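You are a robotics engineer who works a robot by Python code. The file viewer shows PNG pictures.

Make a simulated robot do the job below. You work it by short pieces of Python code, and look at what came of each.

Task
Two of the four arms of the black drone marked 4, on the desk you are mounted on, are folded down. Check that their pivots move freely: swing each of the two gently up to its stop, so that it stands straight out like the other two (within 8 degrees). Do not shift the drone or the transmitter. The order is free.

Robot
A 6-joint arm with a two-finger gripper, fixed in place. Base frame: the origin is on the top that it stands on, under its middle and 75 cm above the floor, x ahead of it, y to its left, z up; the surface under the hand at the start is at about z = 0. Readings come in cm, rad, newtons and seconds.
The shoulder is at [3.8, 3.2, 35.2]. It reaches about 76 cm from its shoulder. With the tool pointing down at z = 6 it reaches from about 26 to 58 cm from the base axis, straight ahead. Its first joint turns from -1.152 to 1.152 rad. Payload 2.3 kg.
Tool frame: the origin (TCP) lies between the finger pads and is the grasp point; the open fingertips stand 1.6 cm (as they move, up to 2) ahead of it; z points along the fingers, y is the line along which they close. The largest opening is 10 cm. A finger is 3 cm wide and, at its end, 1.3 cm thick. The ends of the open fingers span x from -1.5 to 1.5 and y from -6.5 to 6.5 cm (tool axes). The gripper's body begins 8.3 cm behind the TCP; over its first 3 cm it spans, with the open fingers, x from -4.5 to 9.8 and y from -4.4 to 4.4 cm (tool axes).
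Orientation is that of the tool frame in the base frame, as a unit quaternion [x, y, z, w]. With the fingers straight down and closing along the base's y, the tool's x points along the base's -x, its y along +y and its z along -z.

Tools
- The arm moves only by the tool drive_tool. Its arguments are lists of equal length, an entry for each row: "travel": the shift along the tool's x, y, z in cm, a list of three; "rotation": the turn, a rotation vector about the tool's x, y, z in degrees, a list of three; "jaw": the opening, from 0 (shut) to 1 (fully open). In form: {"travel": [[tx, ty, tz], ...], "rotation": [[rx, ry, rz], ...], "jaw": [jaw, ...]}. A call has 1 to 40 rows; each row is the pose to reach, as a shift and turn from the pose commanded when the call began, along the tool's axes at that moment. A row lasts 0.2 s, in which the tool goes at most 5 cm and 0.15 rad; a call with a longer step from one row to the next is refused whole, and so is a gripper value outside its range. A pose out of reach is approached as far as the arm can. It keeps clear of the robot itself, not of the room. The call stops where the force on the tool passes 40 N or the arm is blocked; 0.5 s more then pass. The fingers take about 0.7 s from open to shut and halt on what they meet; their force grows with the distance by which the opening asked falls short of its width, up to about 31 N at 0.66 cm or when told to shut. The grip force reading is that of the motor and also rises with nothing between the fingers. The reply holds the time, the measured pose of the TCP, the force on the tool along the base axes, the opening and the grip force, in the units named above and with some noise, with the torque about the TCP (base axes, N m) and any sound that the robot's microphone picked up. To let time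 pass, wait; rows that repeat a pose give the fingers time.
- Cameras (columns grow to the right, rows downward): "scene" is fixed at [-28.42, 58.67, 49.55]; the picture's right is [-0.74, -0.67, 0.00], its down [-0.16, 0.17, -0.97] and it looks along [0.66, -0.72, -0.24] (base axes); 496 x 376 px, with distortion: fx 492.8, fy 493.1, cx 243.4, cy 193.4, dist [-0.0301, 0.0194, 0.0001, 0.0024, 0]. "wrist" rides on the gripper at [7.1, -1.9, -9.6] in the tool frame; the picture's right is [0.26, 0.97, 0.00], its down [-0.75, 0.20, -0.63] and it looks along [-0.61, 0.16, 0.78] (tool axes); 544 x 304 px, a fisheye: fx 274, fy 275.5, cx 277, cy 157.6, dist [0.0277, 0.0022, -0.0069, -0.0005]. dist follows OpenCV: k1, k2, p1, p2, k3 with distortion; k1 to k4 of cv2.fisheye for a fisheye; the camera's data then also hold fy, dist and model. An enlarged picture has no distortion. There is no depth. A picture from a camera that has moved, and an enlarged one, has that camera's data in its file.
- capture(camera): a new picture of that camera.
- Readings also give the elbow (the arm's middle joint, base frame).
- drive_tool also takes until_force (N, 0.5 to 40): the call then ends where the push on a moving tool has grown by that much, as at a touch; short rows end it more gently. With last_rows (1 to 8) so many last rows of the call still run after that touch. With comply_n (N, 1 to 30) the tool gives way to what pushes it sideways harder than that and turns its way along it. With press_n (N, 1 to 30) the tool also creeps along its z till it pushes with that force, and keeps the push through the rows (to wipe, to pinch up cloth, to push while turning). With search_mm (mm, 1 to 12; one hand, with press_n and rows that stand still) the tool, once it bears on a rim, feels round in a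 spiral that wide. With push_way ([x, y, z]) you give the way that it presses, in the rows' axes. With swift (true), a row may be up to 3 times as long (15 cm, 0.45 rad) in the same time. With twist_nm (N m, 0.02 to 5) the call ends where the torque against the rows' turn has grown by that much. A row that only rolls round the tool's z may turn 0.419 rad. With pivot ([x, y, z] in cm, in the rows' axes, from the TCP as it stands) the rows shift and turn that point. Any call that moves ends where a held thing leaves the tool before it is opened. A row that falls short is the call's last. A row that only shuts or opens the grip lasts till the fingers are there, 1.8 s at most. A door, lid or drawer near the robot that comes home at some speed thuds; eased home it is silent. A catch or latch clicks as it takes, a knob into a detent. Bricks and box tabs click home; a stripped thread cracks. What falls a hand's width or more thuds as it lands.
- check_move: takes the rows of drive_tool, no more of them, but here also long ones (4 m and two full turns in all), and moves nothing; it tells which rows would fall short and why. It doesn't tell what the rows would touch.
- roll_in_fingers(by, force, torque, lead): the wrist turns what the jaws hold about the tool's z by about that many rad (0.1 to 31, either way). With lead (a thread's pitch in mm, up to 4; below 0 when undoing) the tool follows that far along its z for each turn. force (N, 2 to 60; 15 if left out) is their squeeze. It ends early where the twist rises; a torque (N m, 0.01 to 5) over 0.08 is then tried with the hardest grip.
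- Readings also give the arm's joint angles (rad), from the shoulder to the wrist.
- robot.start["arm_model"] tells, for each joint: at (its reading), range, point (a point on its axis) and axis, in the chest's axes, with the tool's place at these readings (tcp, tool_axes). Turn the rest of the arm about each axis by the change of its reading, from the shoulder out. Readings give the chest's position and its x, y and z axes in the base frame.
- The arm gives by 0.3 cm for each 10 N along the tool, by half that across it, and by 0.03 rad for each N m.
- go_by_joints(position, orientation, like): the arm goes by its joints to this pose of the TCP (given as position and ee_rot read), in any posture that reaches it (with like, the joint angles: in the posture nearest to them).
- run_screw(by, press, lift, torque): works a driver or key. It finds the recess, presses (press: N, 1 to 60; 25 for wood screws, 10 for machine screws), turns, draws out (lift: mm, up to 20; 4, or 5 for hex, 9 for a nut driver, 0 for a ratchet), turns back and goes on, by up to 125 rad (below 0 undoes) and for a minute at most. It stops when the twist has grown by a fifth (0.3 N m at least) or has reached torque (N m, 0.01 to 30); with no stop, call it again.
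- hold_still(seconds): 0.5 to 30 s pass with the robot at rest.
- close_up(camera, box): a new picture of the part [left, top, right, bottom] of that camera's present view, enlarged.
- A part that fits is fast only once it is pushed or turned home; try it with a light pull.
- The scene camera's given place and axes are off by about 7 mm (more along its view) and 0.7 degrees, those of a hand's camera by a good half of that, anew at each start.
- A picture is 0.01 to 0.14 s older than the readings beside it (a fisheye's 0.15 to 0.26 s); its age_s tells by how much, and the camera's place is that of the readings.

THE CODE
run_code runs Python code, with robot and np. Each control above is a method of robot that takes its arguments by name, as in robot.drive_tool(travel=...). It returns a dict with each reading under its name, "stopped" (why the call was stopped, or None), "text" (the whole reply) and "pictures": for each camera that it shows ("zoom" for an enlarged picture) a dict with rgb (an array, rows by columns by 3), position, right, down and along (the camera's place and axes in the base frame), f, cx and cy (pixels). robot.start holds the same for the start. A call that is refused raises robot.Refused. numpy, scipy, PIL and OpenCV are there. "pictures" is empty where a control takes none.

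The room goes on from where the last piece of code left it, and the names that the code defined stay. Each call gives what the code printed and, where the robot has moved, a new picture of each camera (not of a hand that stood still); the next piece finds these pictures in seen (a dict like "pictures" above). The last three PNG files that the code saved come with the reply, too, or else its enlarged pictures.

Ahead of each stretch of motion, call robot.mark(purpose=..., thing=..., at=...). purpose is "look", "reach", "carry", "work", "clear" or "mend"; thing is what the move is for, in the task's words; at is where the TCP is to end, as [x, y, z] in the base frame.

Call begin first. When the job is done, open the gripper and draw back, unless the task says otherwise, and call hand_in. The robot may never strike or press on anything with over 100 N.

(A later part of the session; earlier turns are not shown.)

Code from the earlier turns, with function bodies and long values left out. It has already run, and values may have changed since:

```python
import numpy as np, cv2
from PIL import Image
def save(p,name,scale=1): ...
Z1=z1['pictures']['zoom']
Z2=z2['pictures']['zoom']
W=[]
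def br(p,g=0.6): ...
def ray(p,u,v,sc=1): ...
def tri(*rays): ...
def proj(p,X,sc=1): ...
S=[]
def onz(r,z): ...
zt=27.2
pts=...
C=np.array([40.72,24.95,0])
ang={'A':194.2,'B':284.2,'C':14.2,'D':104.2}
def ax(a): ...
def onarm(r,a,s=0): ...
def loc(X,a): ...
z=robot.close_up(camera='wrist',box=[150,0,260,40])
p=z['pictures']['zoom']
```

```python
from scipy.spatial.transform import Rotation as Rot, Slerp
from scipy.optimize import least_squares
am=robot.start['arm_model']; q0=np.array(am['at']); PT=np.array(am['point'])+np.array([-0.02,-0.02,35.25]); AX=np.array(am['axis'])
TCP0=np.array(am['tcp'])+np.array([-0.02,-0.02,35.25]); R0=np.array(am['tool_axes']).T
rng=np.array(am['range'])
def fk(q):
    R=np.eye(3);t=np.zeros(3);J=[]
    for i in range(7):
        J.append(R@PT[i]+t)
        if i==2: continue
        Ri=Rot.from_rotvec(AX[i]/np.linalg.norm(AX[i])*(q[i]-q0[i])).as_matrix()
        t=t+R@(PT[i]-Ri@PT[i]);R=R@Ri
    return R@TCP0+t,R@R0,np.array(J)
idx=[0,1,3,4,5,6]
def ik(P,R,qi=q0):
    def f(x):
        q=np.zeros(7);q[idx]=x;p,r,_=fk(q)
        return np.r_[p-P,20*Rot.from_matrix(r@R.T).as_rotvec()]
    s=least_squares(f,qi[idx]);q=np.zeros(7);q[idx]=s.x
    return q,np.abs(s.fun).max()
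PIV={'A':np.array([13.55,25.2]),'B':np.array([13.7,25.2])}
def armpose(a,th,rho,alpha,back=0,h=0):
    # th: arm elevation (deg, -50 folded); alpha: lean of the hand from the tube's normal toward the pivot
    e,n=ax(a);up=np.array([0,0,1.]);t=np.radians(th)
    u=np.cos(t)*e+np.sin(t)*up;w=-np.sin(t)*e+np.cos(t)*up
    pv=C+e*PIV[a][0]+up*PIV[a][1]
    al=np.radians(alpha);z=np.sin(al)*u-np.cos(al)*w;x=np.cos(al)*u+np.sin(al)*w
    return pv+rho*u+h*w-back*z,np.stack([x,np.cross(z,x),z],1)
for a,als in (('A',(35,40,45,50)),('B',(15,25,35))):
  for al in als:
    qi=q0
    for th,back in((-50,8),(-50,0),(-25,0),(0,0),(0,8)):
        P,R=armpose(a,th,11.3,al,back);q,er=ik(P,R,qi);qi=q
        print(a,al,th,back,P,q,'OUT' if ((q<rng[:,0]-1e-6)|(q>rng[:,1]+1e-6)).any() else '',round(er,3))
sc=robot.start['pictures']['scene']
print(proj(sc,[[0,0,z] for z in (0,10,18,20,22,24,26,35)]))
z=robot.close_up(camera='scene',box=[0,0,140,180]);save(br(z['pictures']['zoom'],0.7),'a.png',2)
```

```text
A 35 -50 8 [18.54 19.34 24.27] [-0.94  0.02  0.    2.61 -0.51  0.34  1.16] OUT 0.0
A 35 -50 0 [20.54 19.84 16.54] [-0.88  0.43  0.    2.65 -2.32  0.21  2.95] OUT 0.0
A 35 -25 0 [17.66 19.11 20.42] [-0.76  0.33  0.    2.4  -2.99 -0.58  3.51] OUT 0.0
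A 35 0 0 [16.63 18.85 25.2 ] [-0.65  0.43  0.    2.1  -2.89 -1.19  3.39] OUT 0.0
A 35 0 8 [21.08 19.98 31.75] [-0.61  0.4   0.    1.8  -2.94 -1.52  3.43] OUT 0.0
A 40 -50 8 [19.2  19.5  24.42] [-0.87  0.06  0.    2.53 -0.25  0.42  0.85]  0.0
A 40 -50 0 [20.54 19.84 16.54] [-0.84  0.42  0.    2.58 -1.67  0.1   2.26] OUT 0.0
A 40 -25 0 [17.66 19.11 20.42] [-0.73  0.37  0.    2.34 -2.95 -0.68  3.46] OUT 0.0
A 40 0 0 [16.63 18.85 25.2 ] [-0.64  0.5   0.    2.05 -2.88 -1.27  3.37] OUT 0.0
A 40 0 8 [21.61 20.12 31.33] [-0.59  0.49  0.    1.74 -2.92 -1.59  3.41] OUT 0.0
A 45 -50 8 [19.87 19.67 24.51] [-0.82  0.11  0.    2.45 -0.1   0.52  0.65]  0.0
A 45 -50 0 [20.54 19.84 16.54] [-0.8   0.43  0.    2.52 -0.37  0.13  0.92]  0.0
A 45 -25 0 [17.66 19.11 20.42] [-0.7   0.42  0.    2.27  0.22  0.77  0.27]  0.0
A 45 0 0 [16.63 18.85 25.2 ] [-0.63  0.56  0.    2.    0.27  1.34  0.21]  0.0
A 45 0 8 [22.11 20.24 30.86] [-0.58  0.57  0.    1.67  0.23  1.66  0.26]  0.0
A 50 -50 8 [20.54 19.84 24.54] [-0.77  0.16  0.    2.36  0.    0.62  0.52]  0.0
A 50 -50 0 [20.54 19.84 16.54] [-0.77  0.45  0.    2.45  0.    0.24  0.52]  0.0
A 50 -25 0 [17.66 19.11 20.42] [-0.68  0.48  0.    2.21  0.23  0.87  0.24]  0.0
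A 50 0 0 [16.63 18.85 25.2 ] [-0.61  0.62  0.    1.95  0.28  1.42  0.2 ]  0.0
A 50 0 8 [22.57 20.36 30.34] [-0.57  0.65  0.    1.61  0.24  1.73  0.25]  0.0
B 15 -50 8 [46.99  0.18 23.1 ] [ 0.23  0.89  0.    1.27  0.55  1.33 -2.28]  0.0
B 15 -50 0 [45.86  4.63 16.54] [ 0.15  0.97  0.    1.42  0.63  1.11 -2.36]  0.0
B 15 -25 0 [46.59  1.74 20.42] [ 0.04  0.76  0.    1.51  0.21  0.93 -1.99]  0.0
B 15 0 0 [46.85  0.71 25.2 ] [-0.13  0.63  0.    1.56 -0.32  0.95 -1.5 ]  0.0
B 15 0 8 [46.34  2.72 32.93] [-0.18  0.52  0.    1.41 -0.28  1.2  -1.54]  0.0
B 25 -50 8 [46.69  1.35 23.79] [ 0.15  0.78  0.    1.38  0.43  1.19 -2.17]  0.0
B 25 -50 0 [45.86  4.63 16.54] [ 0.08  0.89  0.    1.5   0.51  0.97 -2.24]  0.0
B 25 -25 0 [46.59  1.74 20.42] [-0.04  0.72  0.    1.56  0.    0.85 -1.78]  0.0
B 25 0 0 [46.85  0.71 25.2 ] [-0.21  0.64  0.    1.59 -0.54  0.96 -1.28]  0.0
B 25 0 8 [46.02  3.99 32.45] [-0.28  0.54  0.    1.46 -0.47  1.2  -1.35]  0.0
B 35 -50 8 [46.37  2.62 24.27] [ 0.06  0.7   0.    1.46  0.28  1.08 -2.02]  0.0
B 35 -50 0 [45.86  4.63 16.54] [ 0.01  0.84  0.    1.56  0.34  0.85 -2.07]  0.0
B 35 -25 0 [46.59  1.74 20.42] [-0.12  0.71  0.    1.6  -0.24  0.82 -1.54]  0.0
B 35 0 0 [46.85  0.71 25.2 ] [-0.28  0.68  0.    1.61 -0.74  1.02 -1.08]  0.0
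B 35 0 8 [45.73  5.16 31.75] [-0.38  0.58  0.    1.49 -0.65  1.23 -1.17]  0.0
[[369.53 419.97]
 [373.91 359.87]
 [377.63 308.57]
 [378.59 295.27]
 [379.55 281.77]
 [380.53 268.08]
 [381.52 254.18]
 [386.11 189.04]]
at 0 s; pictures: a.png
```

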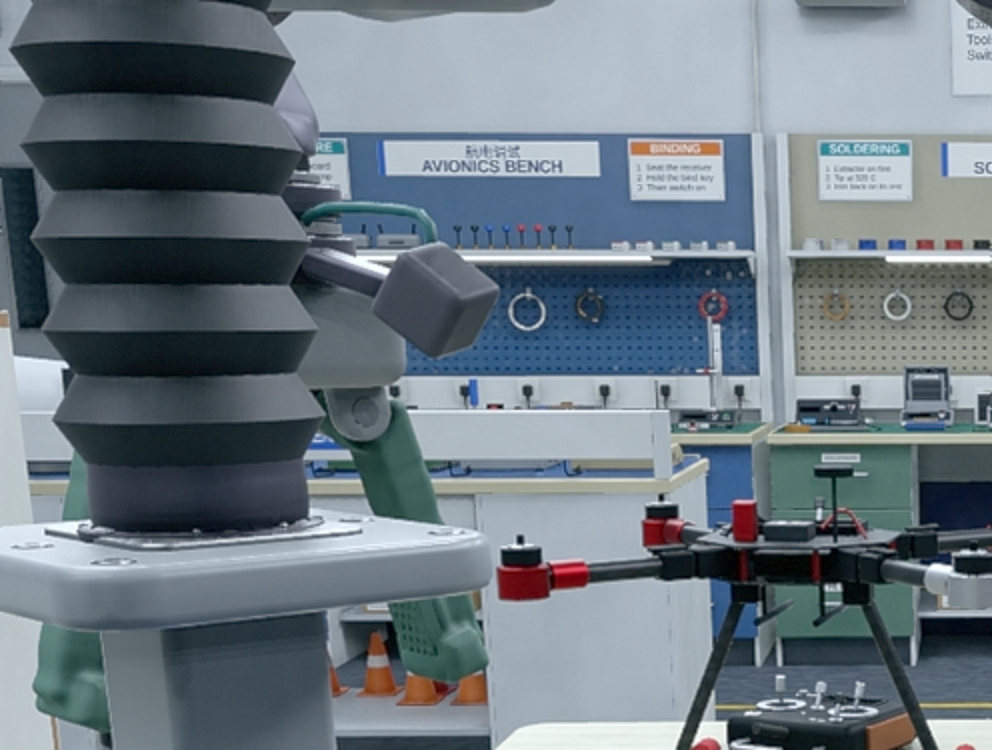

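```python
cmd={'P':np.array(robot.start['position'],float),'R':Rot.from_quat(robot.start['ee_rot']).as_matrix(),'jaw':1.0}
def rows(poses,jaws):
    T=[(cmd['R'].T@(P-cmd['P'])).tolist() for P,R in poses]
    Q=[np.degrees(Rot.from_matrix(cmd['R'].T@R).as_rotvec()).tolist() for P,R in poses]
    return dict(travel=T,rotation=Q,jaw=[float(j) for j in jaws])
def meas(r): return np.array(r['position'],float),Rot.from_quat(r['ee_rot']).as_matrix()
def go(poses,jaws,**kw):
    r=robot.drive_tool(**rows(poses,jaws),**kw)
    if r['stopped'] is None: cmd['P'],cmd['R']=poses[-1]
    else: cmd['P'],cmd['R']=meas(r)
    cmd['jaw']=jaws[-1]
    print(r['text']); P,R=meas(r); print('err',P-poses[-1][0],np.degrees(Rot.from_matrix(R@poses[-1][1].T).as_rotvec()))
    return r
def ease(n): 
    t=np.arange(1,n+1)/n; return 0.5-0.5*np.cos(np.pi*t)
def bez(ps,t):
    ps=[np.array(p,float) for p in ps]
    while len(ps)>1: ps=[(1-t)*a+t*b for a,b in zip(ps[:-1],ps[1:])]
    return ps[0]
def slerp(Ra,Rb,t): return Slerp([0,1],Rot.from_matrix([Ra,Rb]))(float(np.clip(t,0,1))).as_matrix()
P1,R1=armpose('A',-50,11.5,46,7.5)
ctrl=[cmd['P'],P1-R1[:,2]*13,P1]
ts=ease(12)
poses=[(bez(ctrl,t),slerp(cmd['R'],R1,t*1.1)) for t in ts]; jaws=[1-0.38*min(1,t*1.3) for t in ts]
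for P,R in poses: print(P,loc(P,'A'))
ck=robot.check_move(**rows(poses,jaws));print(ck['text'])
```

```text
[33.56 28.32 38.74] [ 6.11 -5.02 38.74]
[32.13 27.44 38.5 ] [ 7.72 -4.53 38.5 ]
[30.01 26.15 38.  ] [10.09 -3.79 38.  ]
[27.55 24.63 37.14] [12.85 -2.92 37.14]
[25.11 23.12 35.84] [15.58 -2.06 35.84]
[23.01 21.81 34.09] [17.94 -1.3  34.09]
[21.45 20.81 31.97] [19.7  -0.71 31.97]
[20.47 20.16 29.67] [20.81 -0.32 29.67]
[19.99 19.82 27.43] [21.35 -0.11 27.43]
[19.86 19.7  25.56] [21.51 -0.02 25.56]
[19.89 19.68 24.31] [21.49 -0.   24.31]
[19.91 19.68 23.87] [21.47 -0.   23.87]
every row is in reach
at 0 s; pictures: scene, wrist
```

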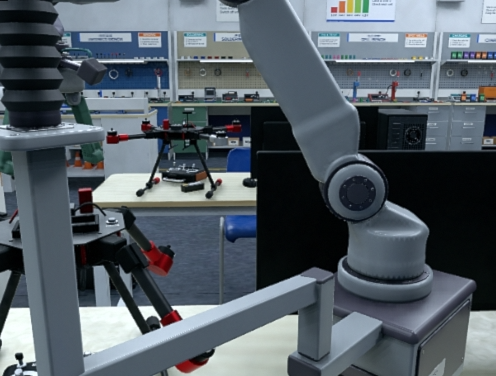

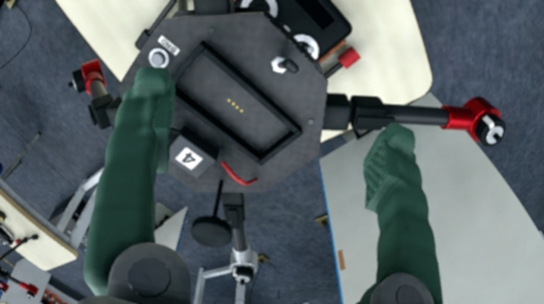

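```python
Pg,Rg=armpose('A',-50,11.5,46,0.3)
robot.mark(purpose='reach',thing='the near folded arm of drone 4',at=[round(float(v),1) for v in Pg])
r1=go(poses,jaws)
V1=robot.capture(camera='wrist')['pictures']['wrist']; save(br(V1,0.7),'a.png',3)
```

```text
time_s: 3.0
position: [19.86, 19.6, 23.8]
ee_rot: [-0.124, 0.992, 0.005, 0.033]
wrist_force: [-0.7, 0.4, 0.1]
moment: [-0.01, -0.02, 0.0]
opening: 6.21
gripper_force: 0.1
joint angles: [-0.808, 0.134, 0.0, 2.447, -0.068, 0.503, 0.62]
elbow: [8.06, 8.6, 64.34]
joints allow a turn about the tool's z of: [2.269, -3.665]
chest position: [-0.02, -0.02, 35.25]
chest axes: [[1.0, 0.0, 0.0], [0.0, 1.0, 0.0], [0.0, 0.0, 1.0]]
err [-0.05 -0.08 -0.07] [0.05 0.2  0.05]
at 3 s; pictures: scene, wrist, a.png
```

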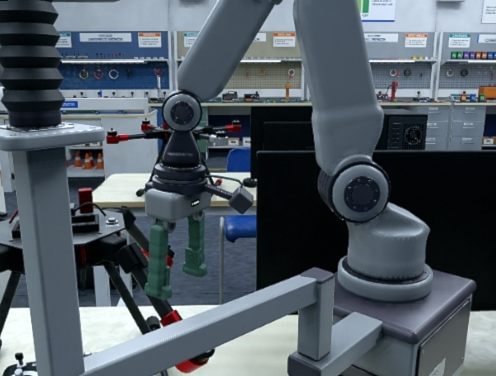

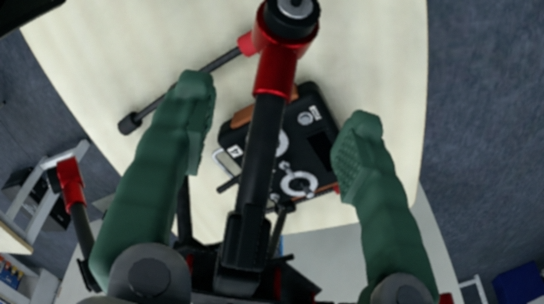

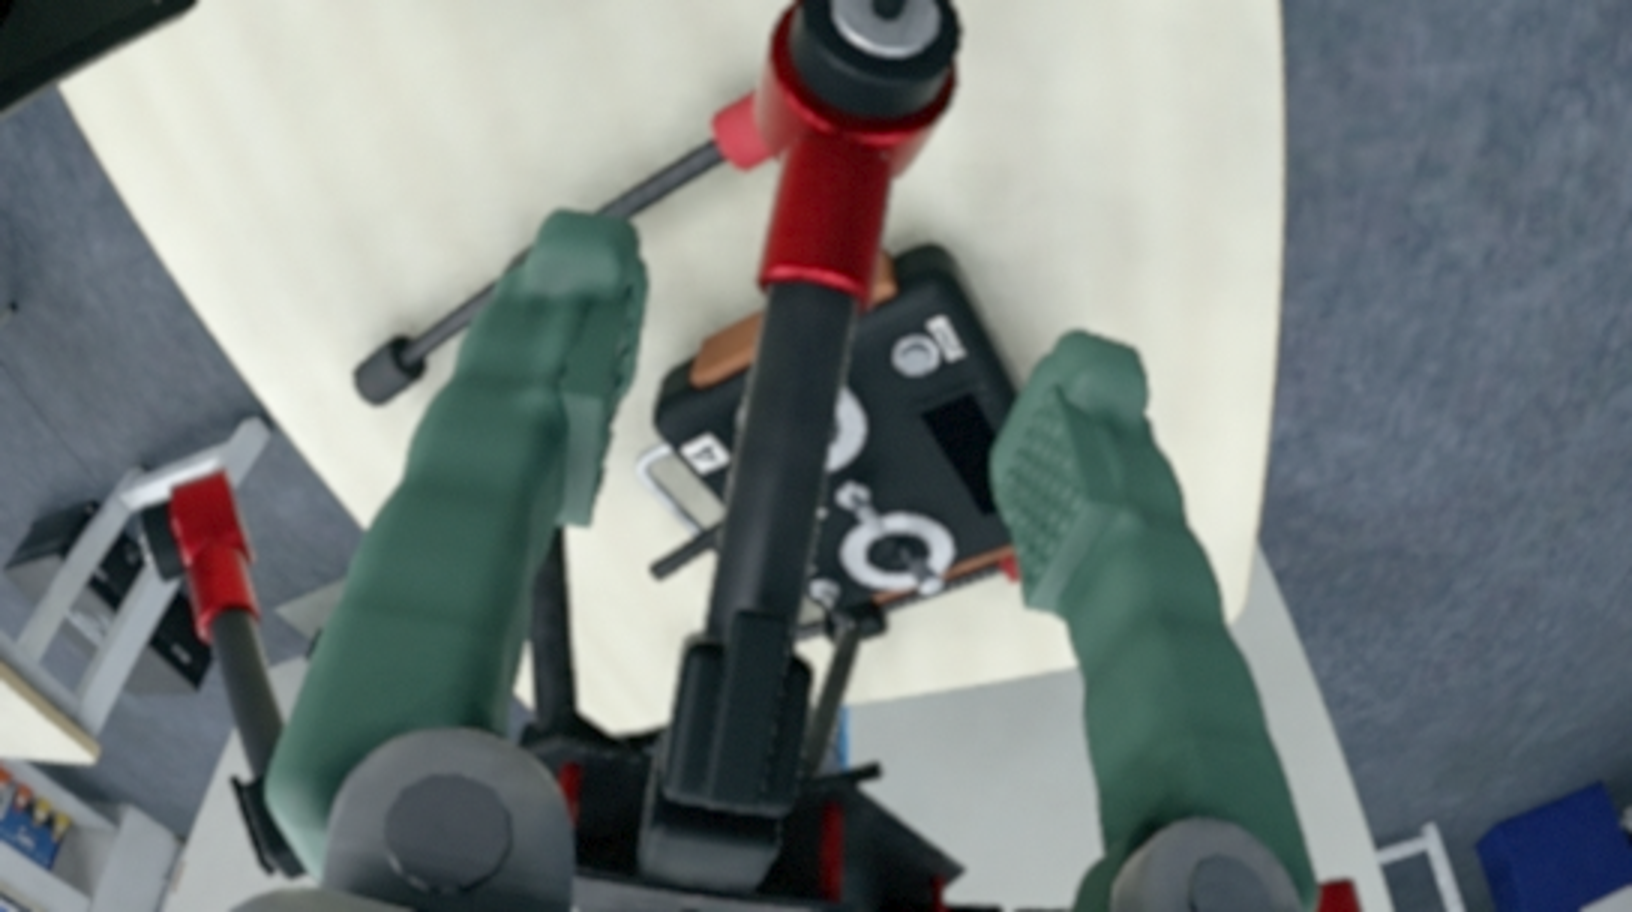

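```python
U=[]
for b in ([220,0,340,120],[200,180,320,300],[30,140,130,300],[150,50,400,230]):
    p=robot.close_up(camera='wrist',box=b)['pictures']['zoom'];U.append(p)
    print({k:v for k,v in p.items() if k!='rgb'})
S1=robot.close_up(camera='scene',box=[110,150,270,330])['pictures']['zoom']
def armpt(a,th,rho,h=0,s=0,piv=None):
    e,n=ax(a);up=np.array([0,0,1.]);t=np.radians(th)
    u=np.cos(t)*e+np.sin(t)*up;w=-np.sin(t)*e+np.cos(t)*up
    pv=PIV[a] if piv is None else piv
    return C+e*pv[0]+up*pv[1]+rho*u+h*w+s*n
def overlay(p,name,sc=2,arms=(('A',-50),('B',-50)),g=0.5,extra=None):
    im=np.array(Image.fromarray(br(p,g)['rgb']).resize((p['rgb'].shape[1]*sc,p['rgb'].shape[0]*sc),Image.BICUBIC))
    def line(Xs,col):
        Xs=np.array(Xs)
        if ((Xs-p['position'])@p['along']<1).any(): return
        uv=proj(p,Xs,sc);cv2.polylines(im,[np.round(uv*8).astype(np.int32)],False,col,1,cv2.LINE_AA,3)
    T=np.linspace(0,2*np.pi,33)
    for a,th in arms:
        line([armpt(a,th,r) for r in np.linspace(0,15.7,12)],(0,255,0))
        line([armpt(a,th,0,0,s) for s in(-2,2)],(0,255,255))
        for r,rad in((10,1.35),(5,1.1)): line([armpt(a,th,r,rad*np.cos(t),rad*np.sin(t)) for t in T],(255,255,0))
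        line([armpt(a,th,15.7+2.2*np.cos(t),1.3,2.2*np.sin(t)) for t in T],(255,255,0))
        line([armpt(a,th,15.7,h) for h in(-1.5,3.9)],(0,255,0))
    if extra:
        for Xs in extra: line(Xs,(255,0,255))
    Image.fromarray(im).save(name)
overlay(U[0],'a.png');overlay(U[1],'b.png');overlay(S1,'c.png')
```

```text
{'position': array([12.81, 15.9 , 32.9 ]), 'right': array([-0.49,  0.87, -0.01]), 'down': array([0.64, 0.37, 0.68]), 'along': array([ 0.6 ,  0.32, -0.73]), 'f': 1063.3, 'cx': 258.3, 'cy': 689.8, 'age_s': 0.214}
{'position': array([12.81, 15.9 , 32.9 ]), 'right': array([-0.49,  0.87, -0.01]), 'down': array([0.64, 0.37, 0.68]), 'along': array([ 0.6 ,  0.32, -0.73]), 'f': 1093.9, 'cx': 349.6, 'cy': -89.7, 'age_s': 0.214}
{'position': array([12.81, 15.9 , 32.9 ]), 'right': array([-0.49,  0.87, -0.01]), 'down': array([0.64, 0.37, 0.68]), 'along': array([ 0.6 ,  0.32, -0.73]), 'f': 611.8, 'cx': 880.4, 'cy': 52.7, 'age_s': 0.214}
{'position': array([12.81, 15.9 , 32.9 ]), 'right': array([-0.49,  0.87, -0.01]), 'down': array([0.64, 0.37, 0.68]), 'along': array([ 0.6 ,  0.32, -0.73]), 'f': 529.0, 'cx': 276.8, 'cy': 312.1, 'age_s': 0.214}
at 3 s; pictures: a.png, b.png, c.png
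```

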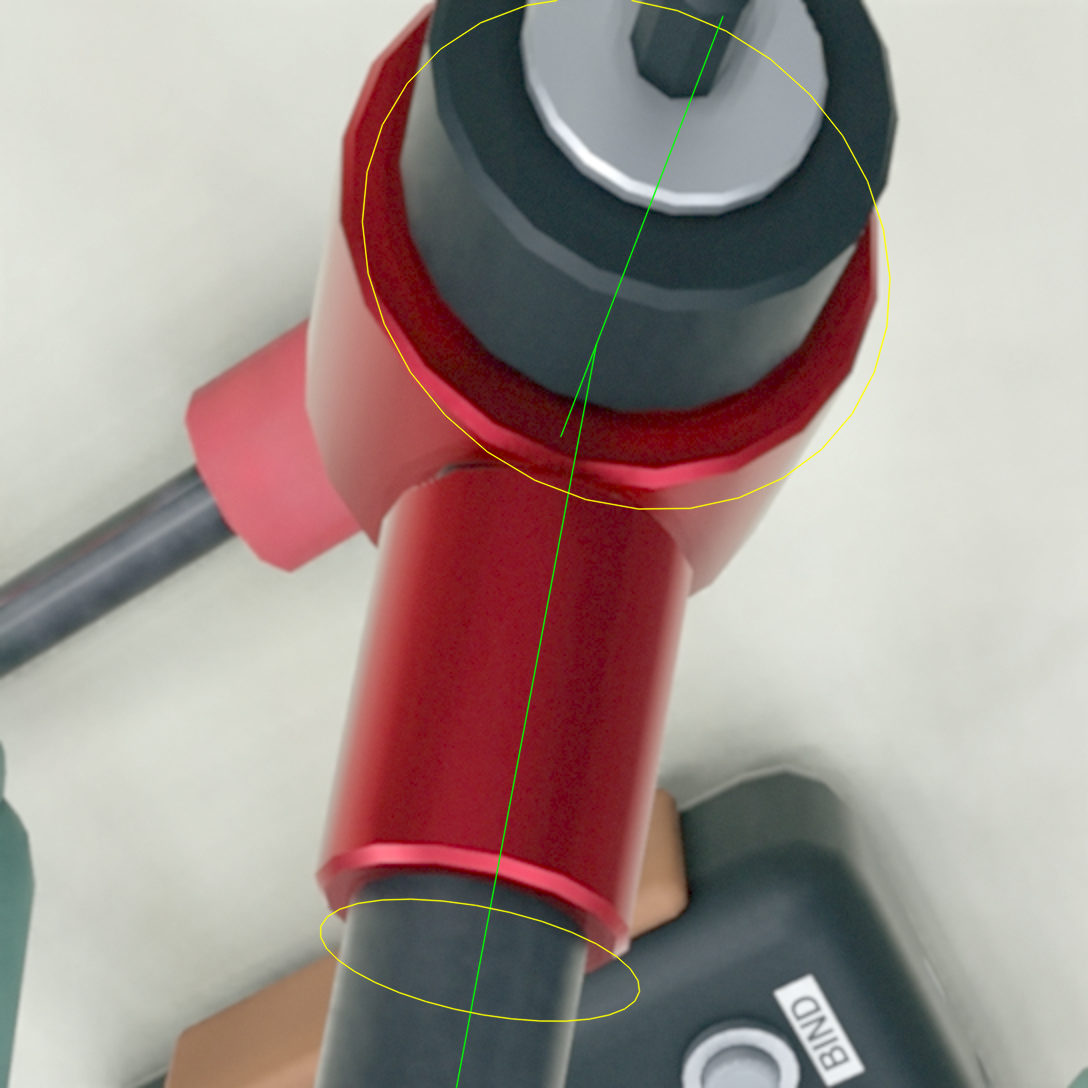

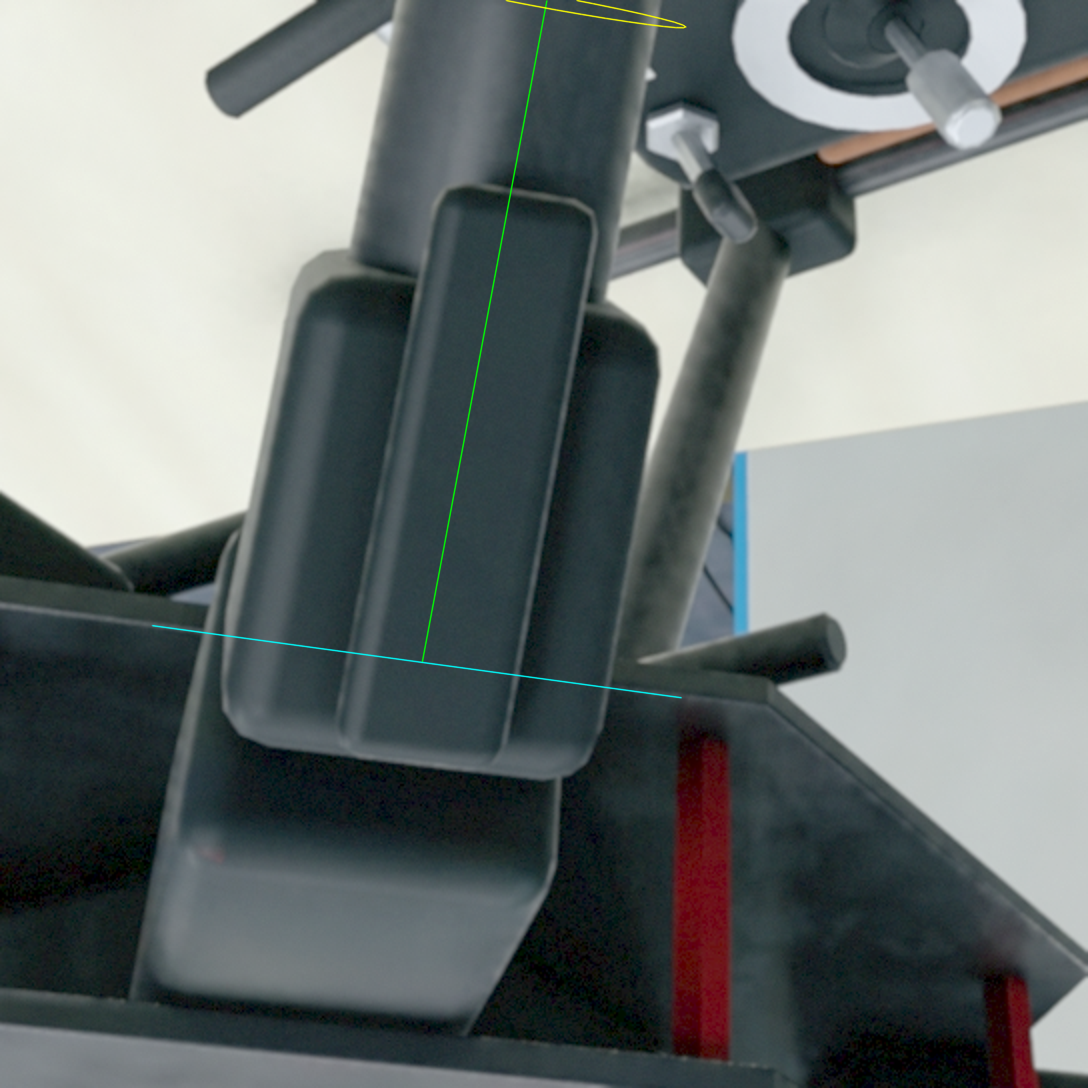

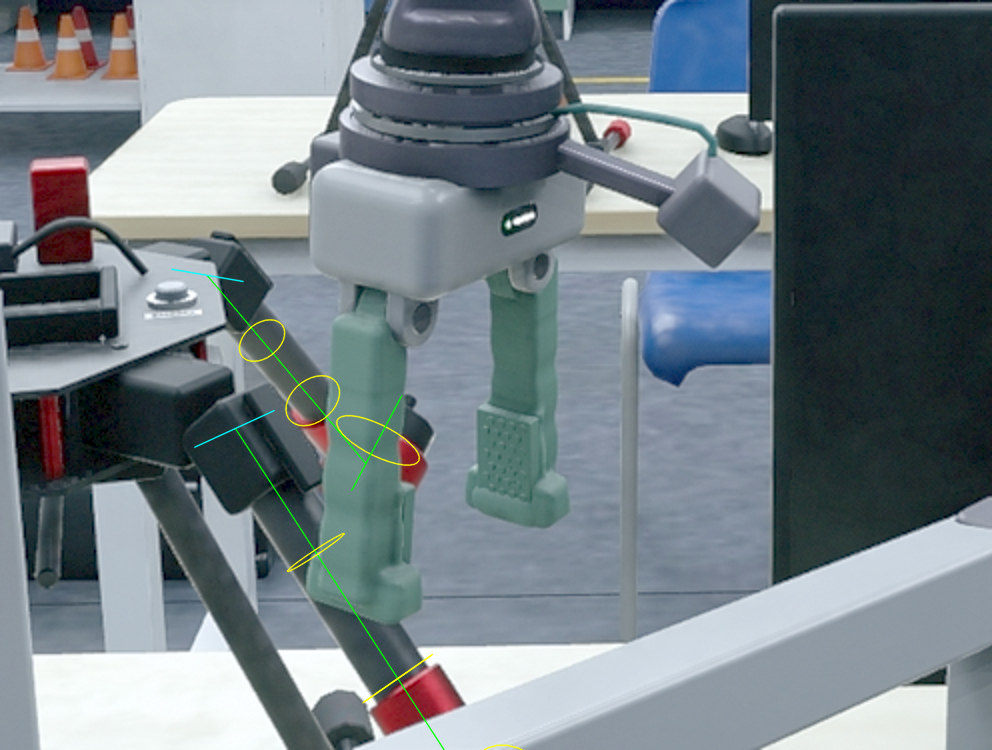

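```python
for b in ([150,60,250,190],[310,100,410,220],[270,90,350,170]):
    U.append(robot.close_up(camera='wrist',box=b)['pictures']['zoom'])
P,R=meas(r1)
def toolpts(P,R,L): return [P+R@np.array(l,float) for l in L]
ex=[]
for sg in(-1,1):
    y=sg*3.105
    ex.append(toolpts(P,R,[[1.5,y,1.9],[-1.5,y,1.9],[-1.5,y+sg*1.3,1.9],[1.5,y+sg*1.3,1.9],[1.5,y,1.9]]))
    ex.append(toolpts(P,R,[[0,y,-2],[0,y,0],[0,y,1]]));ex.append(toolpts(P,R,[[-1,y,0],[1,y,0]]))
overlay(U[4],'a.png',arms=(),extra=ex);overlay(U[5],'b.png',arms=(),extra=ex)
S2=robot.close_up(camera='scene',box=[130,205,230,305])['pictures']['zoom']
overlay(S2,'c.png',arms=(),extra=ex,sc=3)
```

```text
at 3 s; pictures: a.png, b.png, c.png
```

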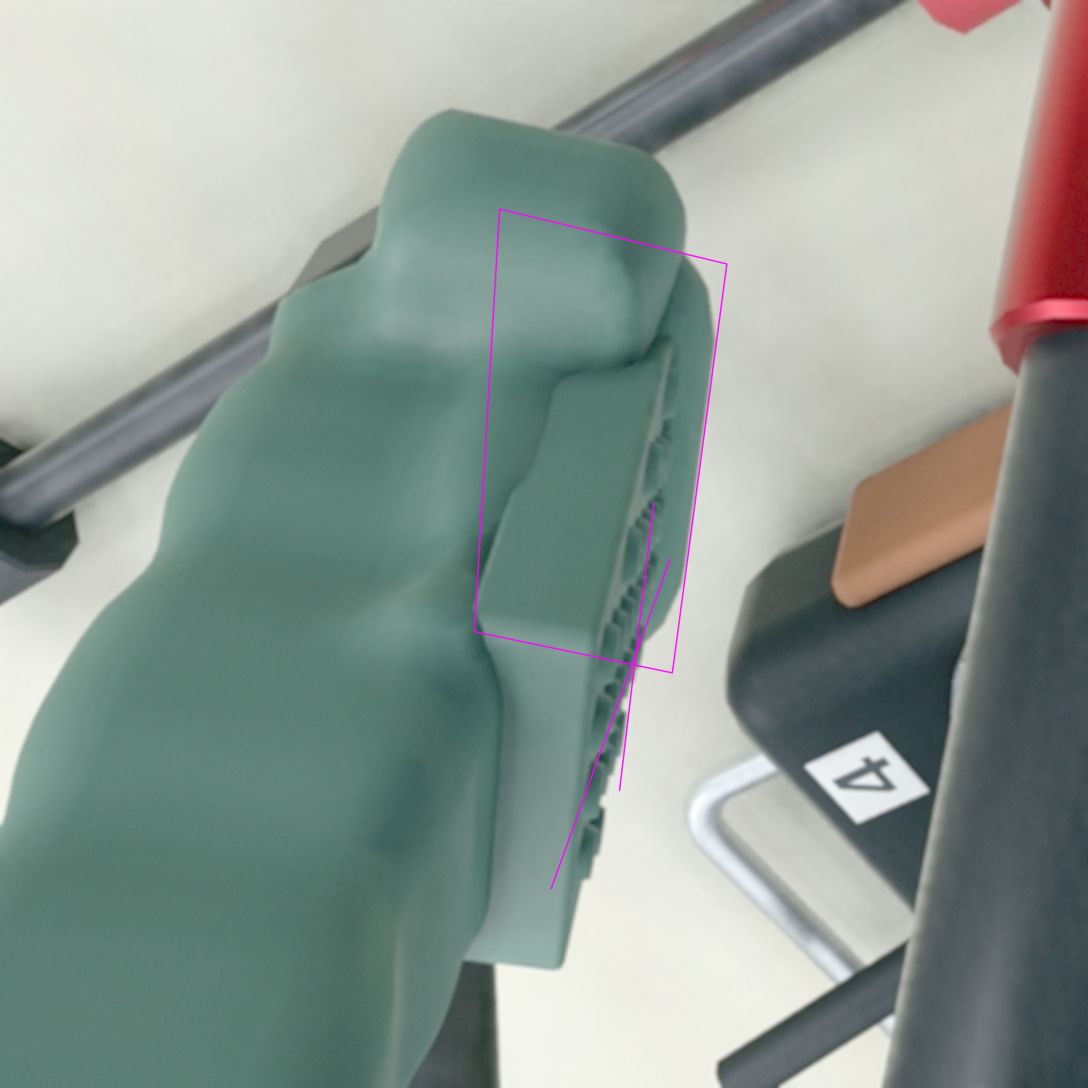

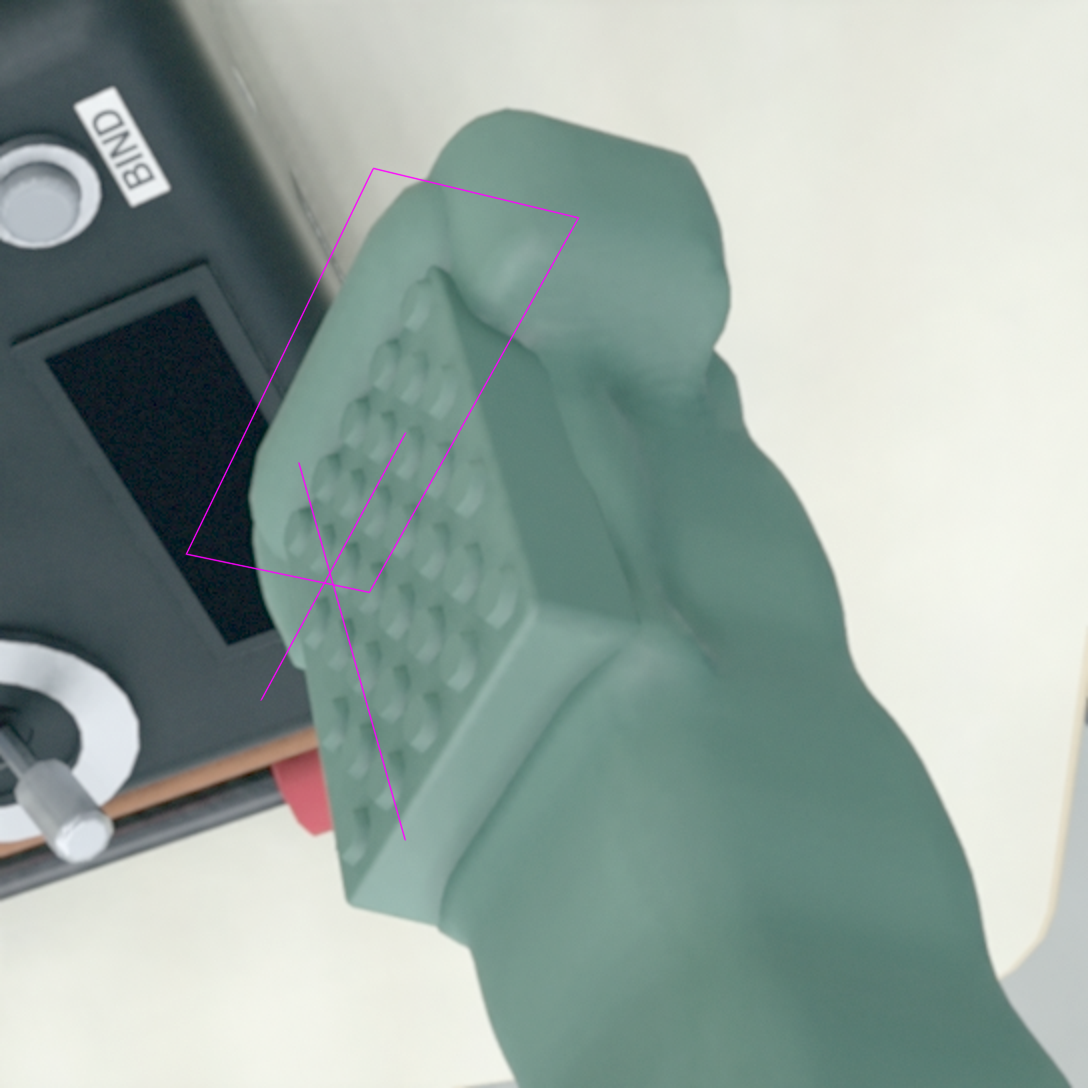

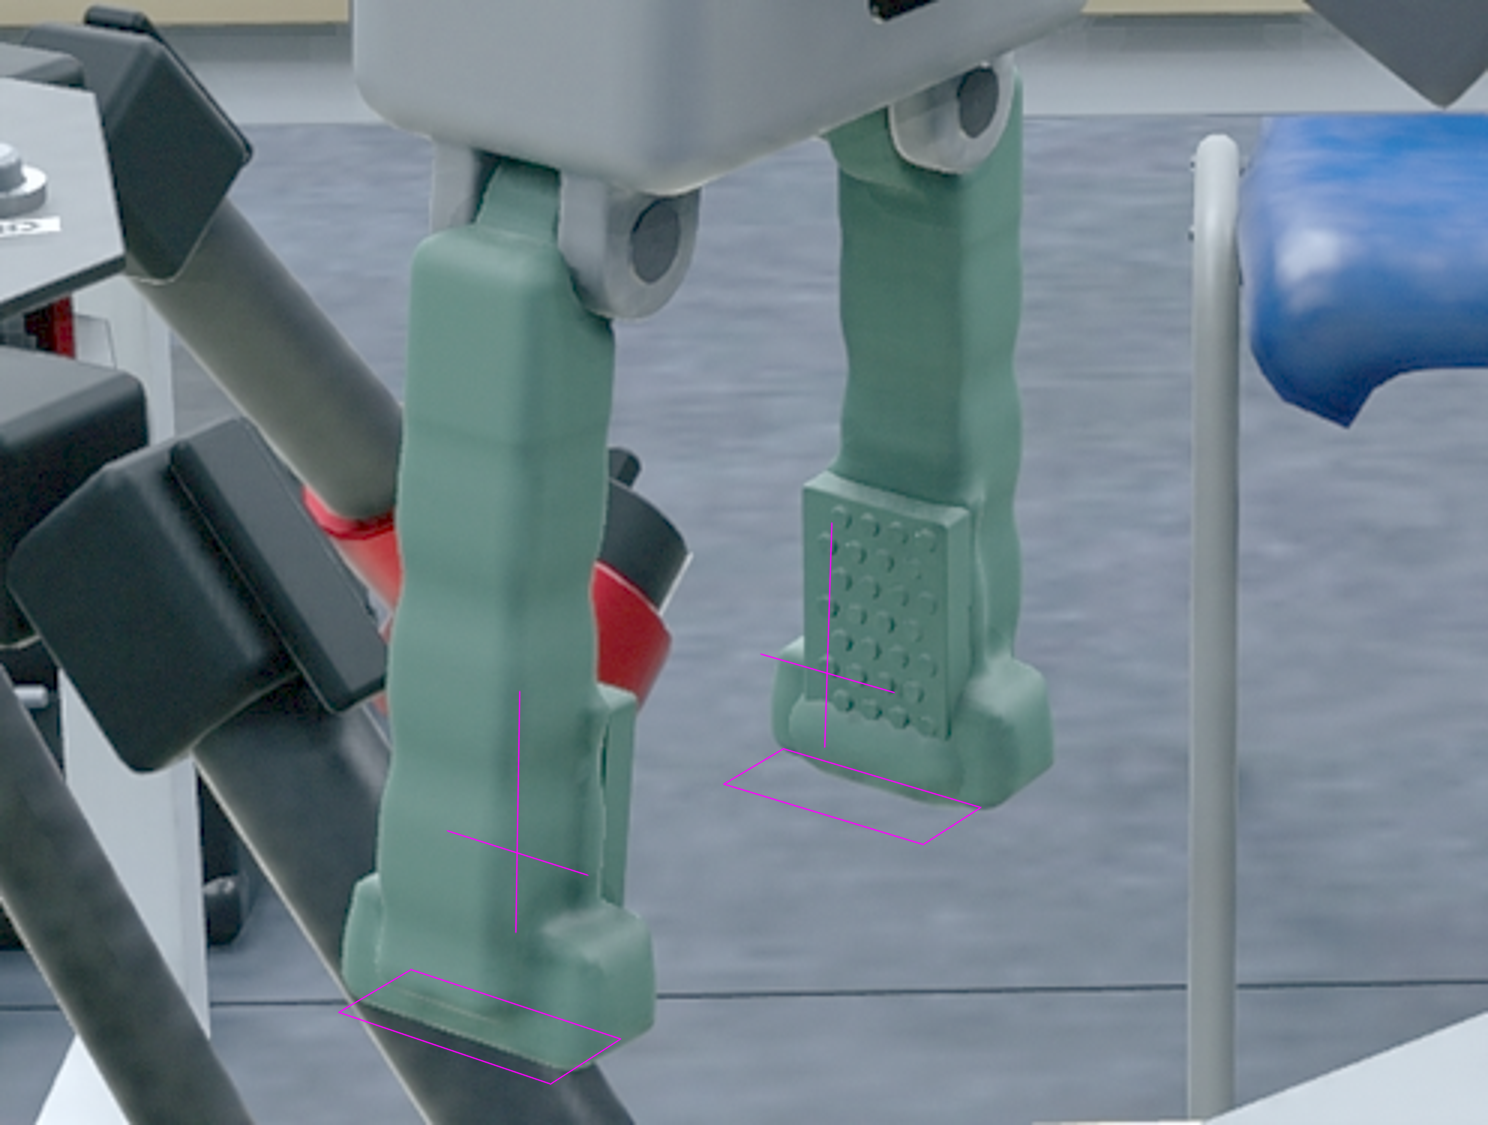

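```python
POSE0=meas(robot.start);POSE1=meas(r1)
for p in W+[robot.start['pictures']['wrist']]: p['pose']=POSE0
for p in U+[V1]: p['pose']=POSE1
def corr(p,x):
    q=dict(p);M=np.stack([p['right'],p['down'],p['along']],1).astype(float)
    if 'pose' in p:
        R=p['pose'][1];d=R@x[0:3];Rr=Rot.from_rotvec(R@np.radians(x[3:6])).as_matrix()
    else:
        d=x[6:9];Rr=Rot.from_rotvec(np.radians(x[9:12])).as_matrix()
    M=Rr@M;q['position']=np.array(p['position'])+d;q['right'],q['down'],q['along']=M.T
    return q
free={'bind':[(S[0],248,163,2),(W[4],165,930,2)],'sA':[(S[0],140,290,2),(W[4],651,689,2)],'sD':[(S[2],195,376,2),(W[1],685,821,2)],
'A1':[(S[0],362,245,2),(W[4],168,527,2)],'A2':[(S[2],817,403,2),(W[1],452,259,2)],'B1':[(S[0],340,116,2),(W[0],556,673,2)],
'A2l':[(W[1],458,219,2),(U[1],770,702,2),(S[2],835,603,2)],'D2':[(W[1],726,972,2),(S[2],68,232,2)],
't1':[(W[1],667,75,2),(U[5],195,296,2)],'t2':[(W[1],600,152,2),(U[5],46,361,2)],'t3':[(W[1],760,353,2),(U[5],230,645,2)],'tb':[(W[1],563,18,2),(U[5],36,210,2)],'ts':[(W[1],692,462,2),(U[5],82,832,2)]}
tube=[('A',U[0],[(345,920),(315,1085),(587,975),(570,1085)]),('A',U[1],[(395,5),(352,248),(657,15),(606,298)]),('A',S[1],[(305,115),(490,393),(400,83),(565,342)]),
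('B',S[0],[(372,270),(520,437),(447,203),(590,372)]),('B',W[0],[(421,724),(397,675),(497,708),(470,665)]),('D',W[2],[(270,517),(510,518),(330,588),(500,590)]),('C',W[3],[(607,570),(612,660),(665,530),(673,650)])]
coll=[('A',U[0],[(380,530),(320,875),(691,590),(630,935)]),('D',W[2],[(560,505),(650,505),(520,602),(630,603)])]
rim=[('A',U[0],[(410,850),(520,868)]),('A',S[1],[(480,404),(578,338)]),('B',S[0],[(505,432),(595,361)]),('D',W[2],[(550,550)])]
tips=[('D',W[2],845,636),('C',W[3],646,850),('B',S[0],754,402),('B',W[0],268,648)]
tops=[('D',W[2],816,616),('C',W[3],648,824),('A',U[0],675,55)]
levi=[('A',U[1],422,752),('A',W[0],887,92),('A',S[0],432,385),('D',W[1],917,815),('C',W[3],610,466)]
levo=[('A',U[1],517,197),('A',S[0],556,587),('C',W[3],618,560)]
names=['cx','cy','yaw','pr','pz','thA','thB','Rt','Rc','rc','rm','htip','htop','li','lo','lh']
g0=np.array([40.72,24.95,194.2,13.55,25.2,-50,-50,1.1,1.35,10.3,15.7,3.9,3.0,-0.5,3.5,1.9])
f0=np.array([1.0,3.2,-2.1,3.1,0.9,1.3,3.4,-7.5,13.])
fk_=list(free);p0=np.concatenate([tri(*[ray(*o) for o in free[k]])[0] for k in fk_])
def mp(g,a,rho,h=0,s=0):
    t=np.radians(g[2]+{'A':0,'B':90,'C':180,'D':270}[a]);e=np.array([np.cos(t),np.sin(t),0]);n=np.array([-e[1],e[0],0]);up=np.array([0,0,1.])
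    th=np.radians({'A':g[5],'B':g[6]}.get(a,0));u=np.cos(th)*e+np.sin(th)*up;w=-np.sin(th)*e+np.cos(th)*up
    return np.array([g[0],g[1],g[4]])+g[3]*e+rho*u+h*w+s*n
def pres(p,x,u,v,sc,X,sig):
    o,d=ray(corr(p,x),u,v,sc);return np.cross(X-o,d)/sig
def res(z,lab=None):
    x=z[:12];g=z[12:28];f=z[28:37];pp=z[37:].reshape(-1,3);out=[]
    def add(n,r): 
        out.append(np.atleast_1d(r))
        if lab is not None: lab.append((n,round(float(np.linalg.norm(r)),1)))
    add('prior',x/np.array([.3]*3+[.35]*3+[.6]*3+[.5]*3))
    for k,X in zip(fk_,pp):
        for p,u,v,s_ in free[k]: add(k,pres(p,x,u,v,s_,X,0.07))
    for L,rad in((tube,g[7]),(coll,g[8])):
        for a,p,uvs in L:
            A=mp(g,a,0);D=mp(g,a,1)-A;q=corr(p,x)
            for u,v in uvs:
                o,d=ray(q,u,v,2);n=np.cross(d,D);add('cyl'+a,(abs((A-o)@n)/np.linalg.norm(n)-rad)/0.05)
    T=np.linspace(0,2*np.pi,400)
    for a,p,uvs in rim:
        A=mp(g,a,g[9]);w=mp(g,a,g[9],1)-A;n=mp(g,a,g[9],0,1)-A;Xs=A+(g[8]-.04)*(np.outer(np.cos(T),w)+np.outer(np.sin(T),n));q=corr(p,x)
        for u,v in uvs:
            o,d=ray(q,u,v,2);add('rim'+a,np.linalg.norm(np.cross(Xs-o,d),axis=1).min()/0.08)
    for L,r_,h_,sg in((tips,g[10],g[11],.08),(tops,g[10],g[12],.08),(levi,g[13],g[15],.12),(levo,g[14],g[15],.12)):
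        for a,p,u,v in L: add('pt'+a,pres(p,x,u,v,2,mp(g,a,r_,h_),sg))
    def fp(pose,l,sg,phi=0):
        y,zz=l[1]-f[6],l[2]-f[7];c,s_=np.cos(np.radians(phi)),np.sin(np.radians(phi))
        return pose[0]+pose[1]@np.array([l[0],sg*(f[6]+c*y+s_*zz),f[7]-s_*y+c*zz])
    rp=[f[0],f[1],f[2]];rm=[-f[0],f[1],f[2]];fr=[f[0],f[3],f[4]];hg=[f[5],f[6],f[7]]
    for l,sg,p,u,v,s_,sig in[(rp,-1,U[4],592,645,2,.04),(rp,1,U[5],533,607,2,.04),(rp,-1,S2,949,527,3,.06),(rp,1,S2,636,697,3,.08),(rm,-1,U[4],560,967,2,.04),(rm,1,U[5],349,903,2,.04),(rm,-1,S2,805,488,3,.06),(fr,-1,U[4],670,340,2,.05),(fr,1,U[5],433,267,2,.05),(fr,-1,S2,947,737,3,.06),(hg,1,S2,657,240,3,.06),(hg,-1,S2,979,102,3,.06),(hg,-1,V1,449,830,3,.05),(hg,1,V1,1205,895,3,.08)]:
        add('fin',pres(p,x,u,v,s_,fp(POSE1,l,sg),sig))
    for l,sg,p,u,v in[(rm,-1,W[0],781,1018),(rm,1,W[2],174,902),(rp,-1,W[0],785,860),(rp,1,W[2],260,782),(fr,-1,W[0],785,728),(fr,1,W[2],248,650)]:
        add('fin0',pres(p,x,u,v,2,fp(POSE0,l,sg,f[8]),.06))
    add('open',((f[1]+f[3])/2-3.15)/0.15)
    return np.concatenate(out)
sol=least_squares(res,np.r_[np.zeros(12),g0,f0,p0],loss='soft_l1',diff_step=None,max_nfev=40)
zz=sol.x;cov=np.linalg.pinv(sol.jac.T@sol.jac);sd=np.sqrt(np.diag(cov))
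print('cam',zz[:12],sd[:12]);print({n:(round(v,2),round(s,2)) for n,v,s in zip(names,zz[12:28],sd[12:28])});print('finger',zz[28:37])
print({k:v.round(2).tolist() for k,v in zip(fk_,zz[37:].reshape(-1,3))})
lab=[];res(zz,lab);print(lab)
```

```text
cam [-0.32 -0.06 -0.05 -0.31 -0.09  0.    0.58 -0.07 -0.18  0.13  0.21  0.22] [0.07 0.05 0.28 0.15 0.14 0.15 0.21 0.22 0.34 0.23 0.17 0.18]
{'cx': (np.float64(41.36), np.float64(0.07)), 'cy': (np.float64(25.0), np.float64(0.06)), 'yaw': (np.float64(194.01), np.float64(0.12)), 'pr': (np.float64(13.4), np.float64(0.13)), 'pz': (np.float64(24.81), np.float64(0.28)), 'thA': (np.float64(-49.64), np.float64(0.52)), 'thB': (np.float64(-49.7), np.float64(0.42)), 'Rt': (np.float64(1.02), np.float64(0.01)), 'Rc': (np.float64(1.35), np.float64(0.02)), 'rc': (np.float64(10.52), np.float64(0.14)), 'rm': (np.float64(16.47), np.float64(0.15)), 'htip': (np.float64(3.97), np.float64(0.07)), 'htop': (np.float64(3.04), np.float64(0.09)), 'li': (np.float64(-0.36), np.float64(0.14)), 'lo': (np.float64(3.46), np.float64(0.16)), 'lh': (np.float64(1.74), np.float64(0.09))}
finger [ 1.03  3.1  -1.87  3.3   0.98  1.19  3.15 -7.31 12.47]
{'bind': [36.23, 18.92, 27.47], 'sA': [33.21, 22.95, 26.81], 'sD': [39.36, 33.21, 26.85], 'A1': [33.03, 18.78, 26.64], 'A2': [31.06, 26.61, 26.66], 'B1': [39.52, 14.88, 26.82], 'A2l': [31.05, 26.58, 23.16], 'D2': [40.98, 34.35, 29.28], 't1': [28.89, 31.35, 4.96], 't2': [31.09, 30.07, 4.95], 't3': [34.88, 36.45, 4.93], 'tb': [28.44, 28.16, 5.48], 'ts': [37.8, 34.97, 7.69]}
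[('prior', 1.9), ('bind', 0.0), ('bind', 0.0), ('sA', 0.1), ('sA', 0.1), ('sD', 0.0), ('sD', 0.0), ('A1', 0.3), ('A1', 0.2), ('A2', 0.1), ('A2', 0.1), ('B1', 0.1), ('B1', 0.1), ('A2l', 0.2), ('A2l', 0.3), ('A2l', 0.3), ('D2', 0.3), ('D2', 0.3), ('t1', 0.2), ('t1', 0.2), ('t2', 0.1), ('t2', 0.1), ('t3', 0.1), ('t3', 0.1), ('tb', 0.5), ('tb', 0.5), ('ts', 0.4), ('ts', 0.4), ('cylA', 0.9), ('cylA', 0.5), ('cylA', 0.9), ('cylA', 1.3), ('cylA', 0.7), ('cylA', 0.0), ('cylA', 0.2), ('cylA', 0.2), ('cylA', 1.1), ('cylA', 0.6), ('cylA', 0.7), ('cylA', 0.9), ('cylB', 0.0), ('cylB', 0.3), ('cylB', 0.2), ('cylB', 0.0), ('cylB', 0.4), ('cylB', 1.0), ('cylB', 0.4), ('cylB', 1.2), ('cylD', 2.2), ('cylD', 1.2), ('cylD', 0.4), ('cylD', 0.4), ('cylC', 3.9), ('cylC', 1.4), ('cylC', 0.2), ('cylC', 2.2), ('cylA', 1.4), ('cylA', 0.1), ('cylA', 0.2), ('cylA', 0.3), ('cylD', 0.6), ('cylD', 0.0), ('cylD', 0.5), ('cylD', 0.6), ('rimA', 0.4), ('rimA', 0.3), ('rimA', 0.3), ('rimA', 0.2), ('rimB', 0.1), ('rimB', 0.4), ('rimD', 0.6), ('ptD', 0.5), ('ptC', 0.7), ('ptB', 0.3), ('ptB', 1.1), ('ptD', 0.3), ('ptC', 0.4), ('ptA', 0.6), ('ptA', 0.4), ('ptA', 0.5), ('ptA', 0.5), ('ptD', 0.7), ('ptC', 0.7), ('ptA', 0.2), ('ptA', 0.5), ('ptC', 0.8), ('fin', 0.7), ('fin', 0.9), ('fin', 0.6), ('fin', 0.3), ('fin', 0.7), ('fin', 0.9), ('fin', 0.3), ('fin', 0.8), ('fin', 0.9), ('fin', 0.1), ('fin', 0.6), ('fin', 0.6), ('fin', 0.3), ('fin', 2.2), ('fin0', 1.0), ('fin0', 0.9), ('fin0', 0.6), ('fin0', 1.3), ('fin0', 2.3), ('fin0', 0.6), ('open', 0.3)]
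at 3 s; pictures: none, as the robot has not moved
```

```python
XC=zz[:12].copy();G=zz[12:28].copy()
C=np.array([G[0],G[1],0]);ang={k:G[2]+d for k,d in zip('ABCD',(0,90,180,270))};PIV={k:np.array([G[3],G[4]]) for k in 'ABCD'}
P,R=POSE1;ex=[]
for sg in(-1,1):
    y=sg*3.3
    ex.append(toolpts(P,R,[[1.5,y,2],[-1.5,y,2],[-1.5,y+sg*1.3,2],[1.5,y+sg*1.3,2],[1.5,y,2]]))
ex.append(toolpts(P,R,[[2,-4.4,-8.3],[2,4.4,-8.3],[-2,4.4,-8.3]]))
overlay(corr(S2,XC),'c.png',arms=(('A',-49.7),),extra=ex,sc=3)
overlay(corr(U[3],XC),'b.png',arms=(('A',-49.7),),extra=ex)
overlay(corr(U[2],XC),'a.png',arms=(('B',-49.7),))
```

```text
at 3 s; pictures: c.png, b.png, a.png
```

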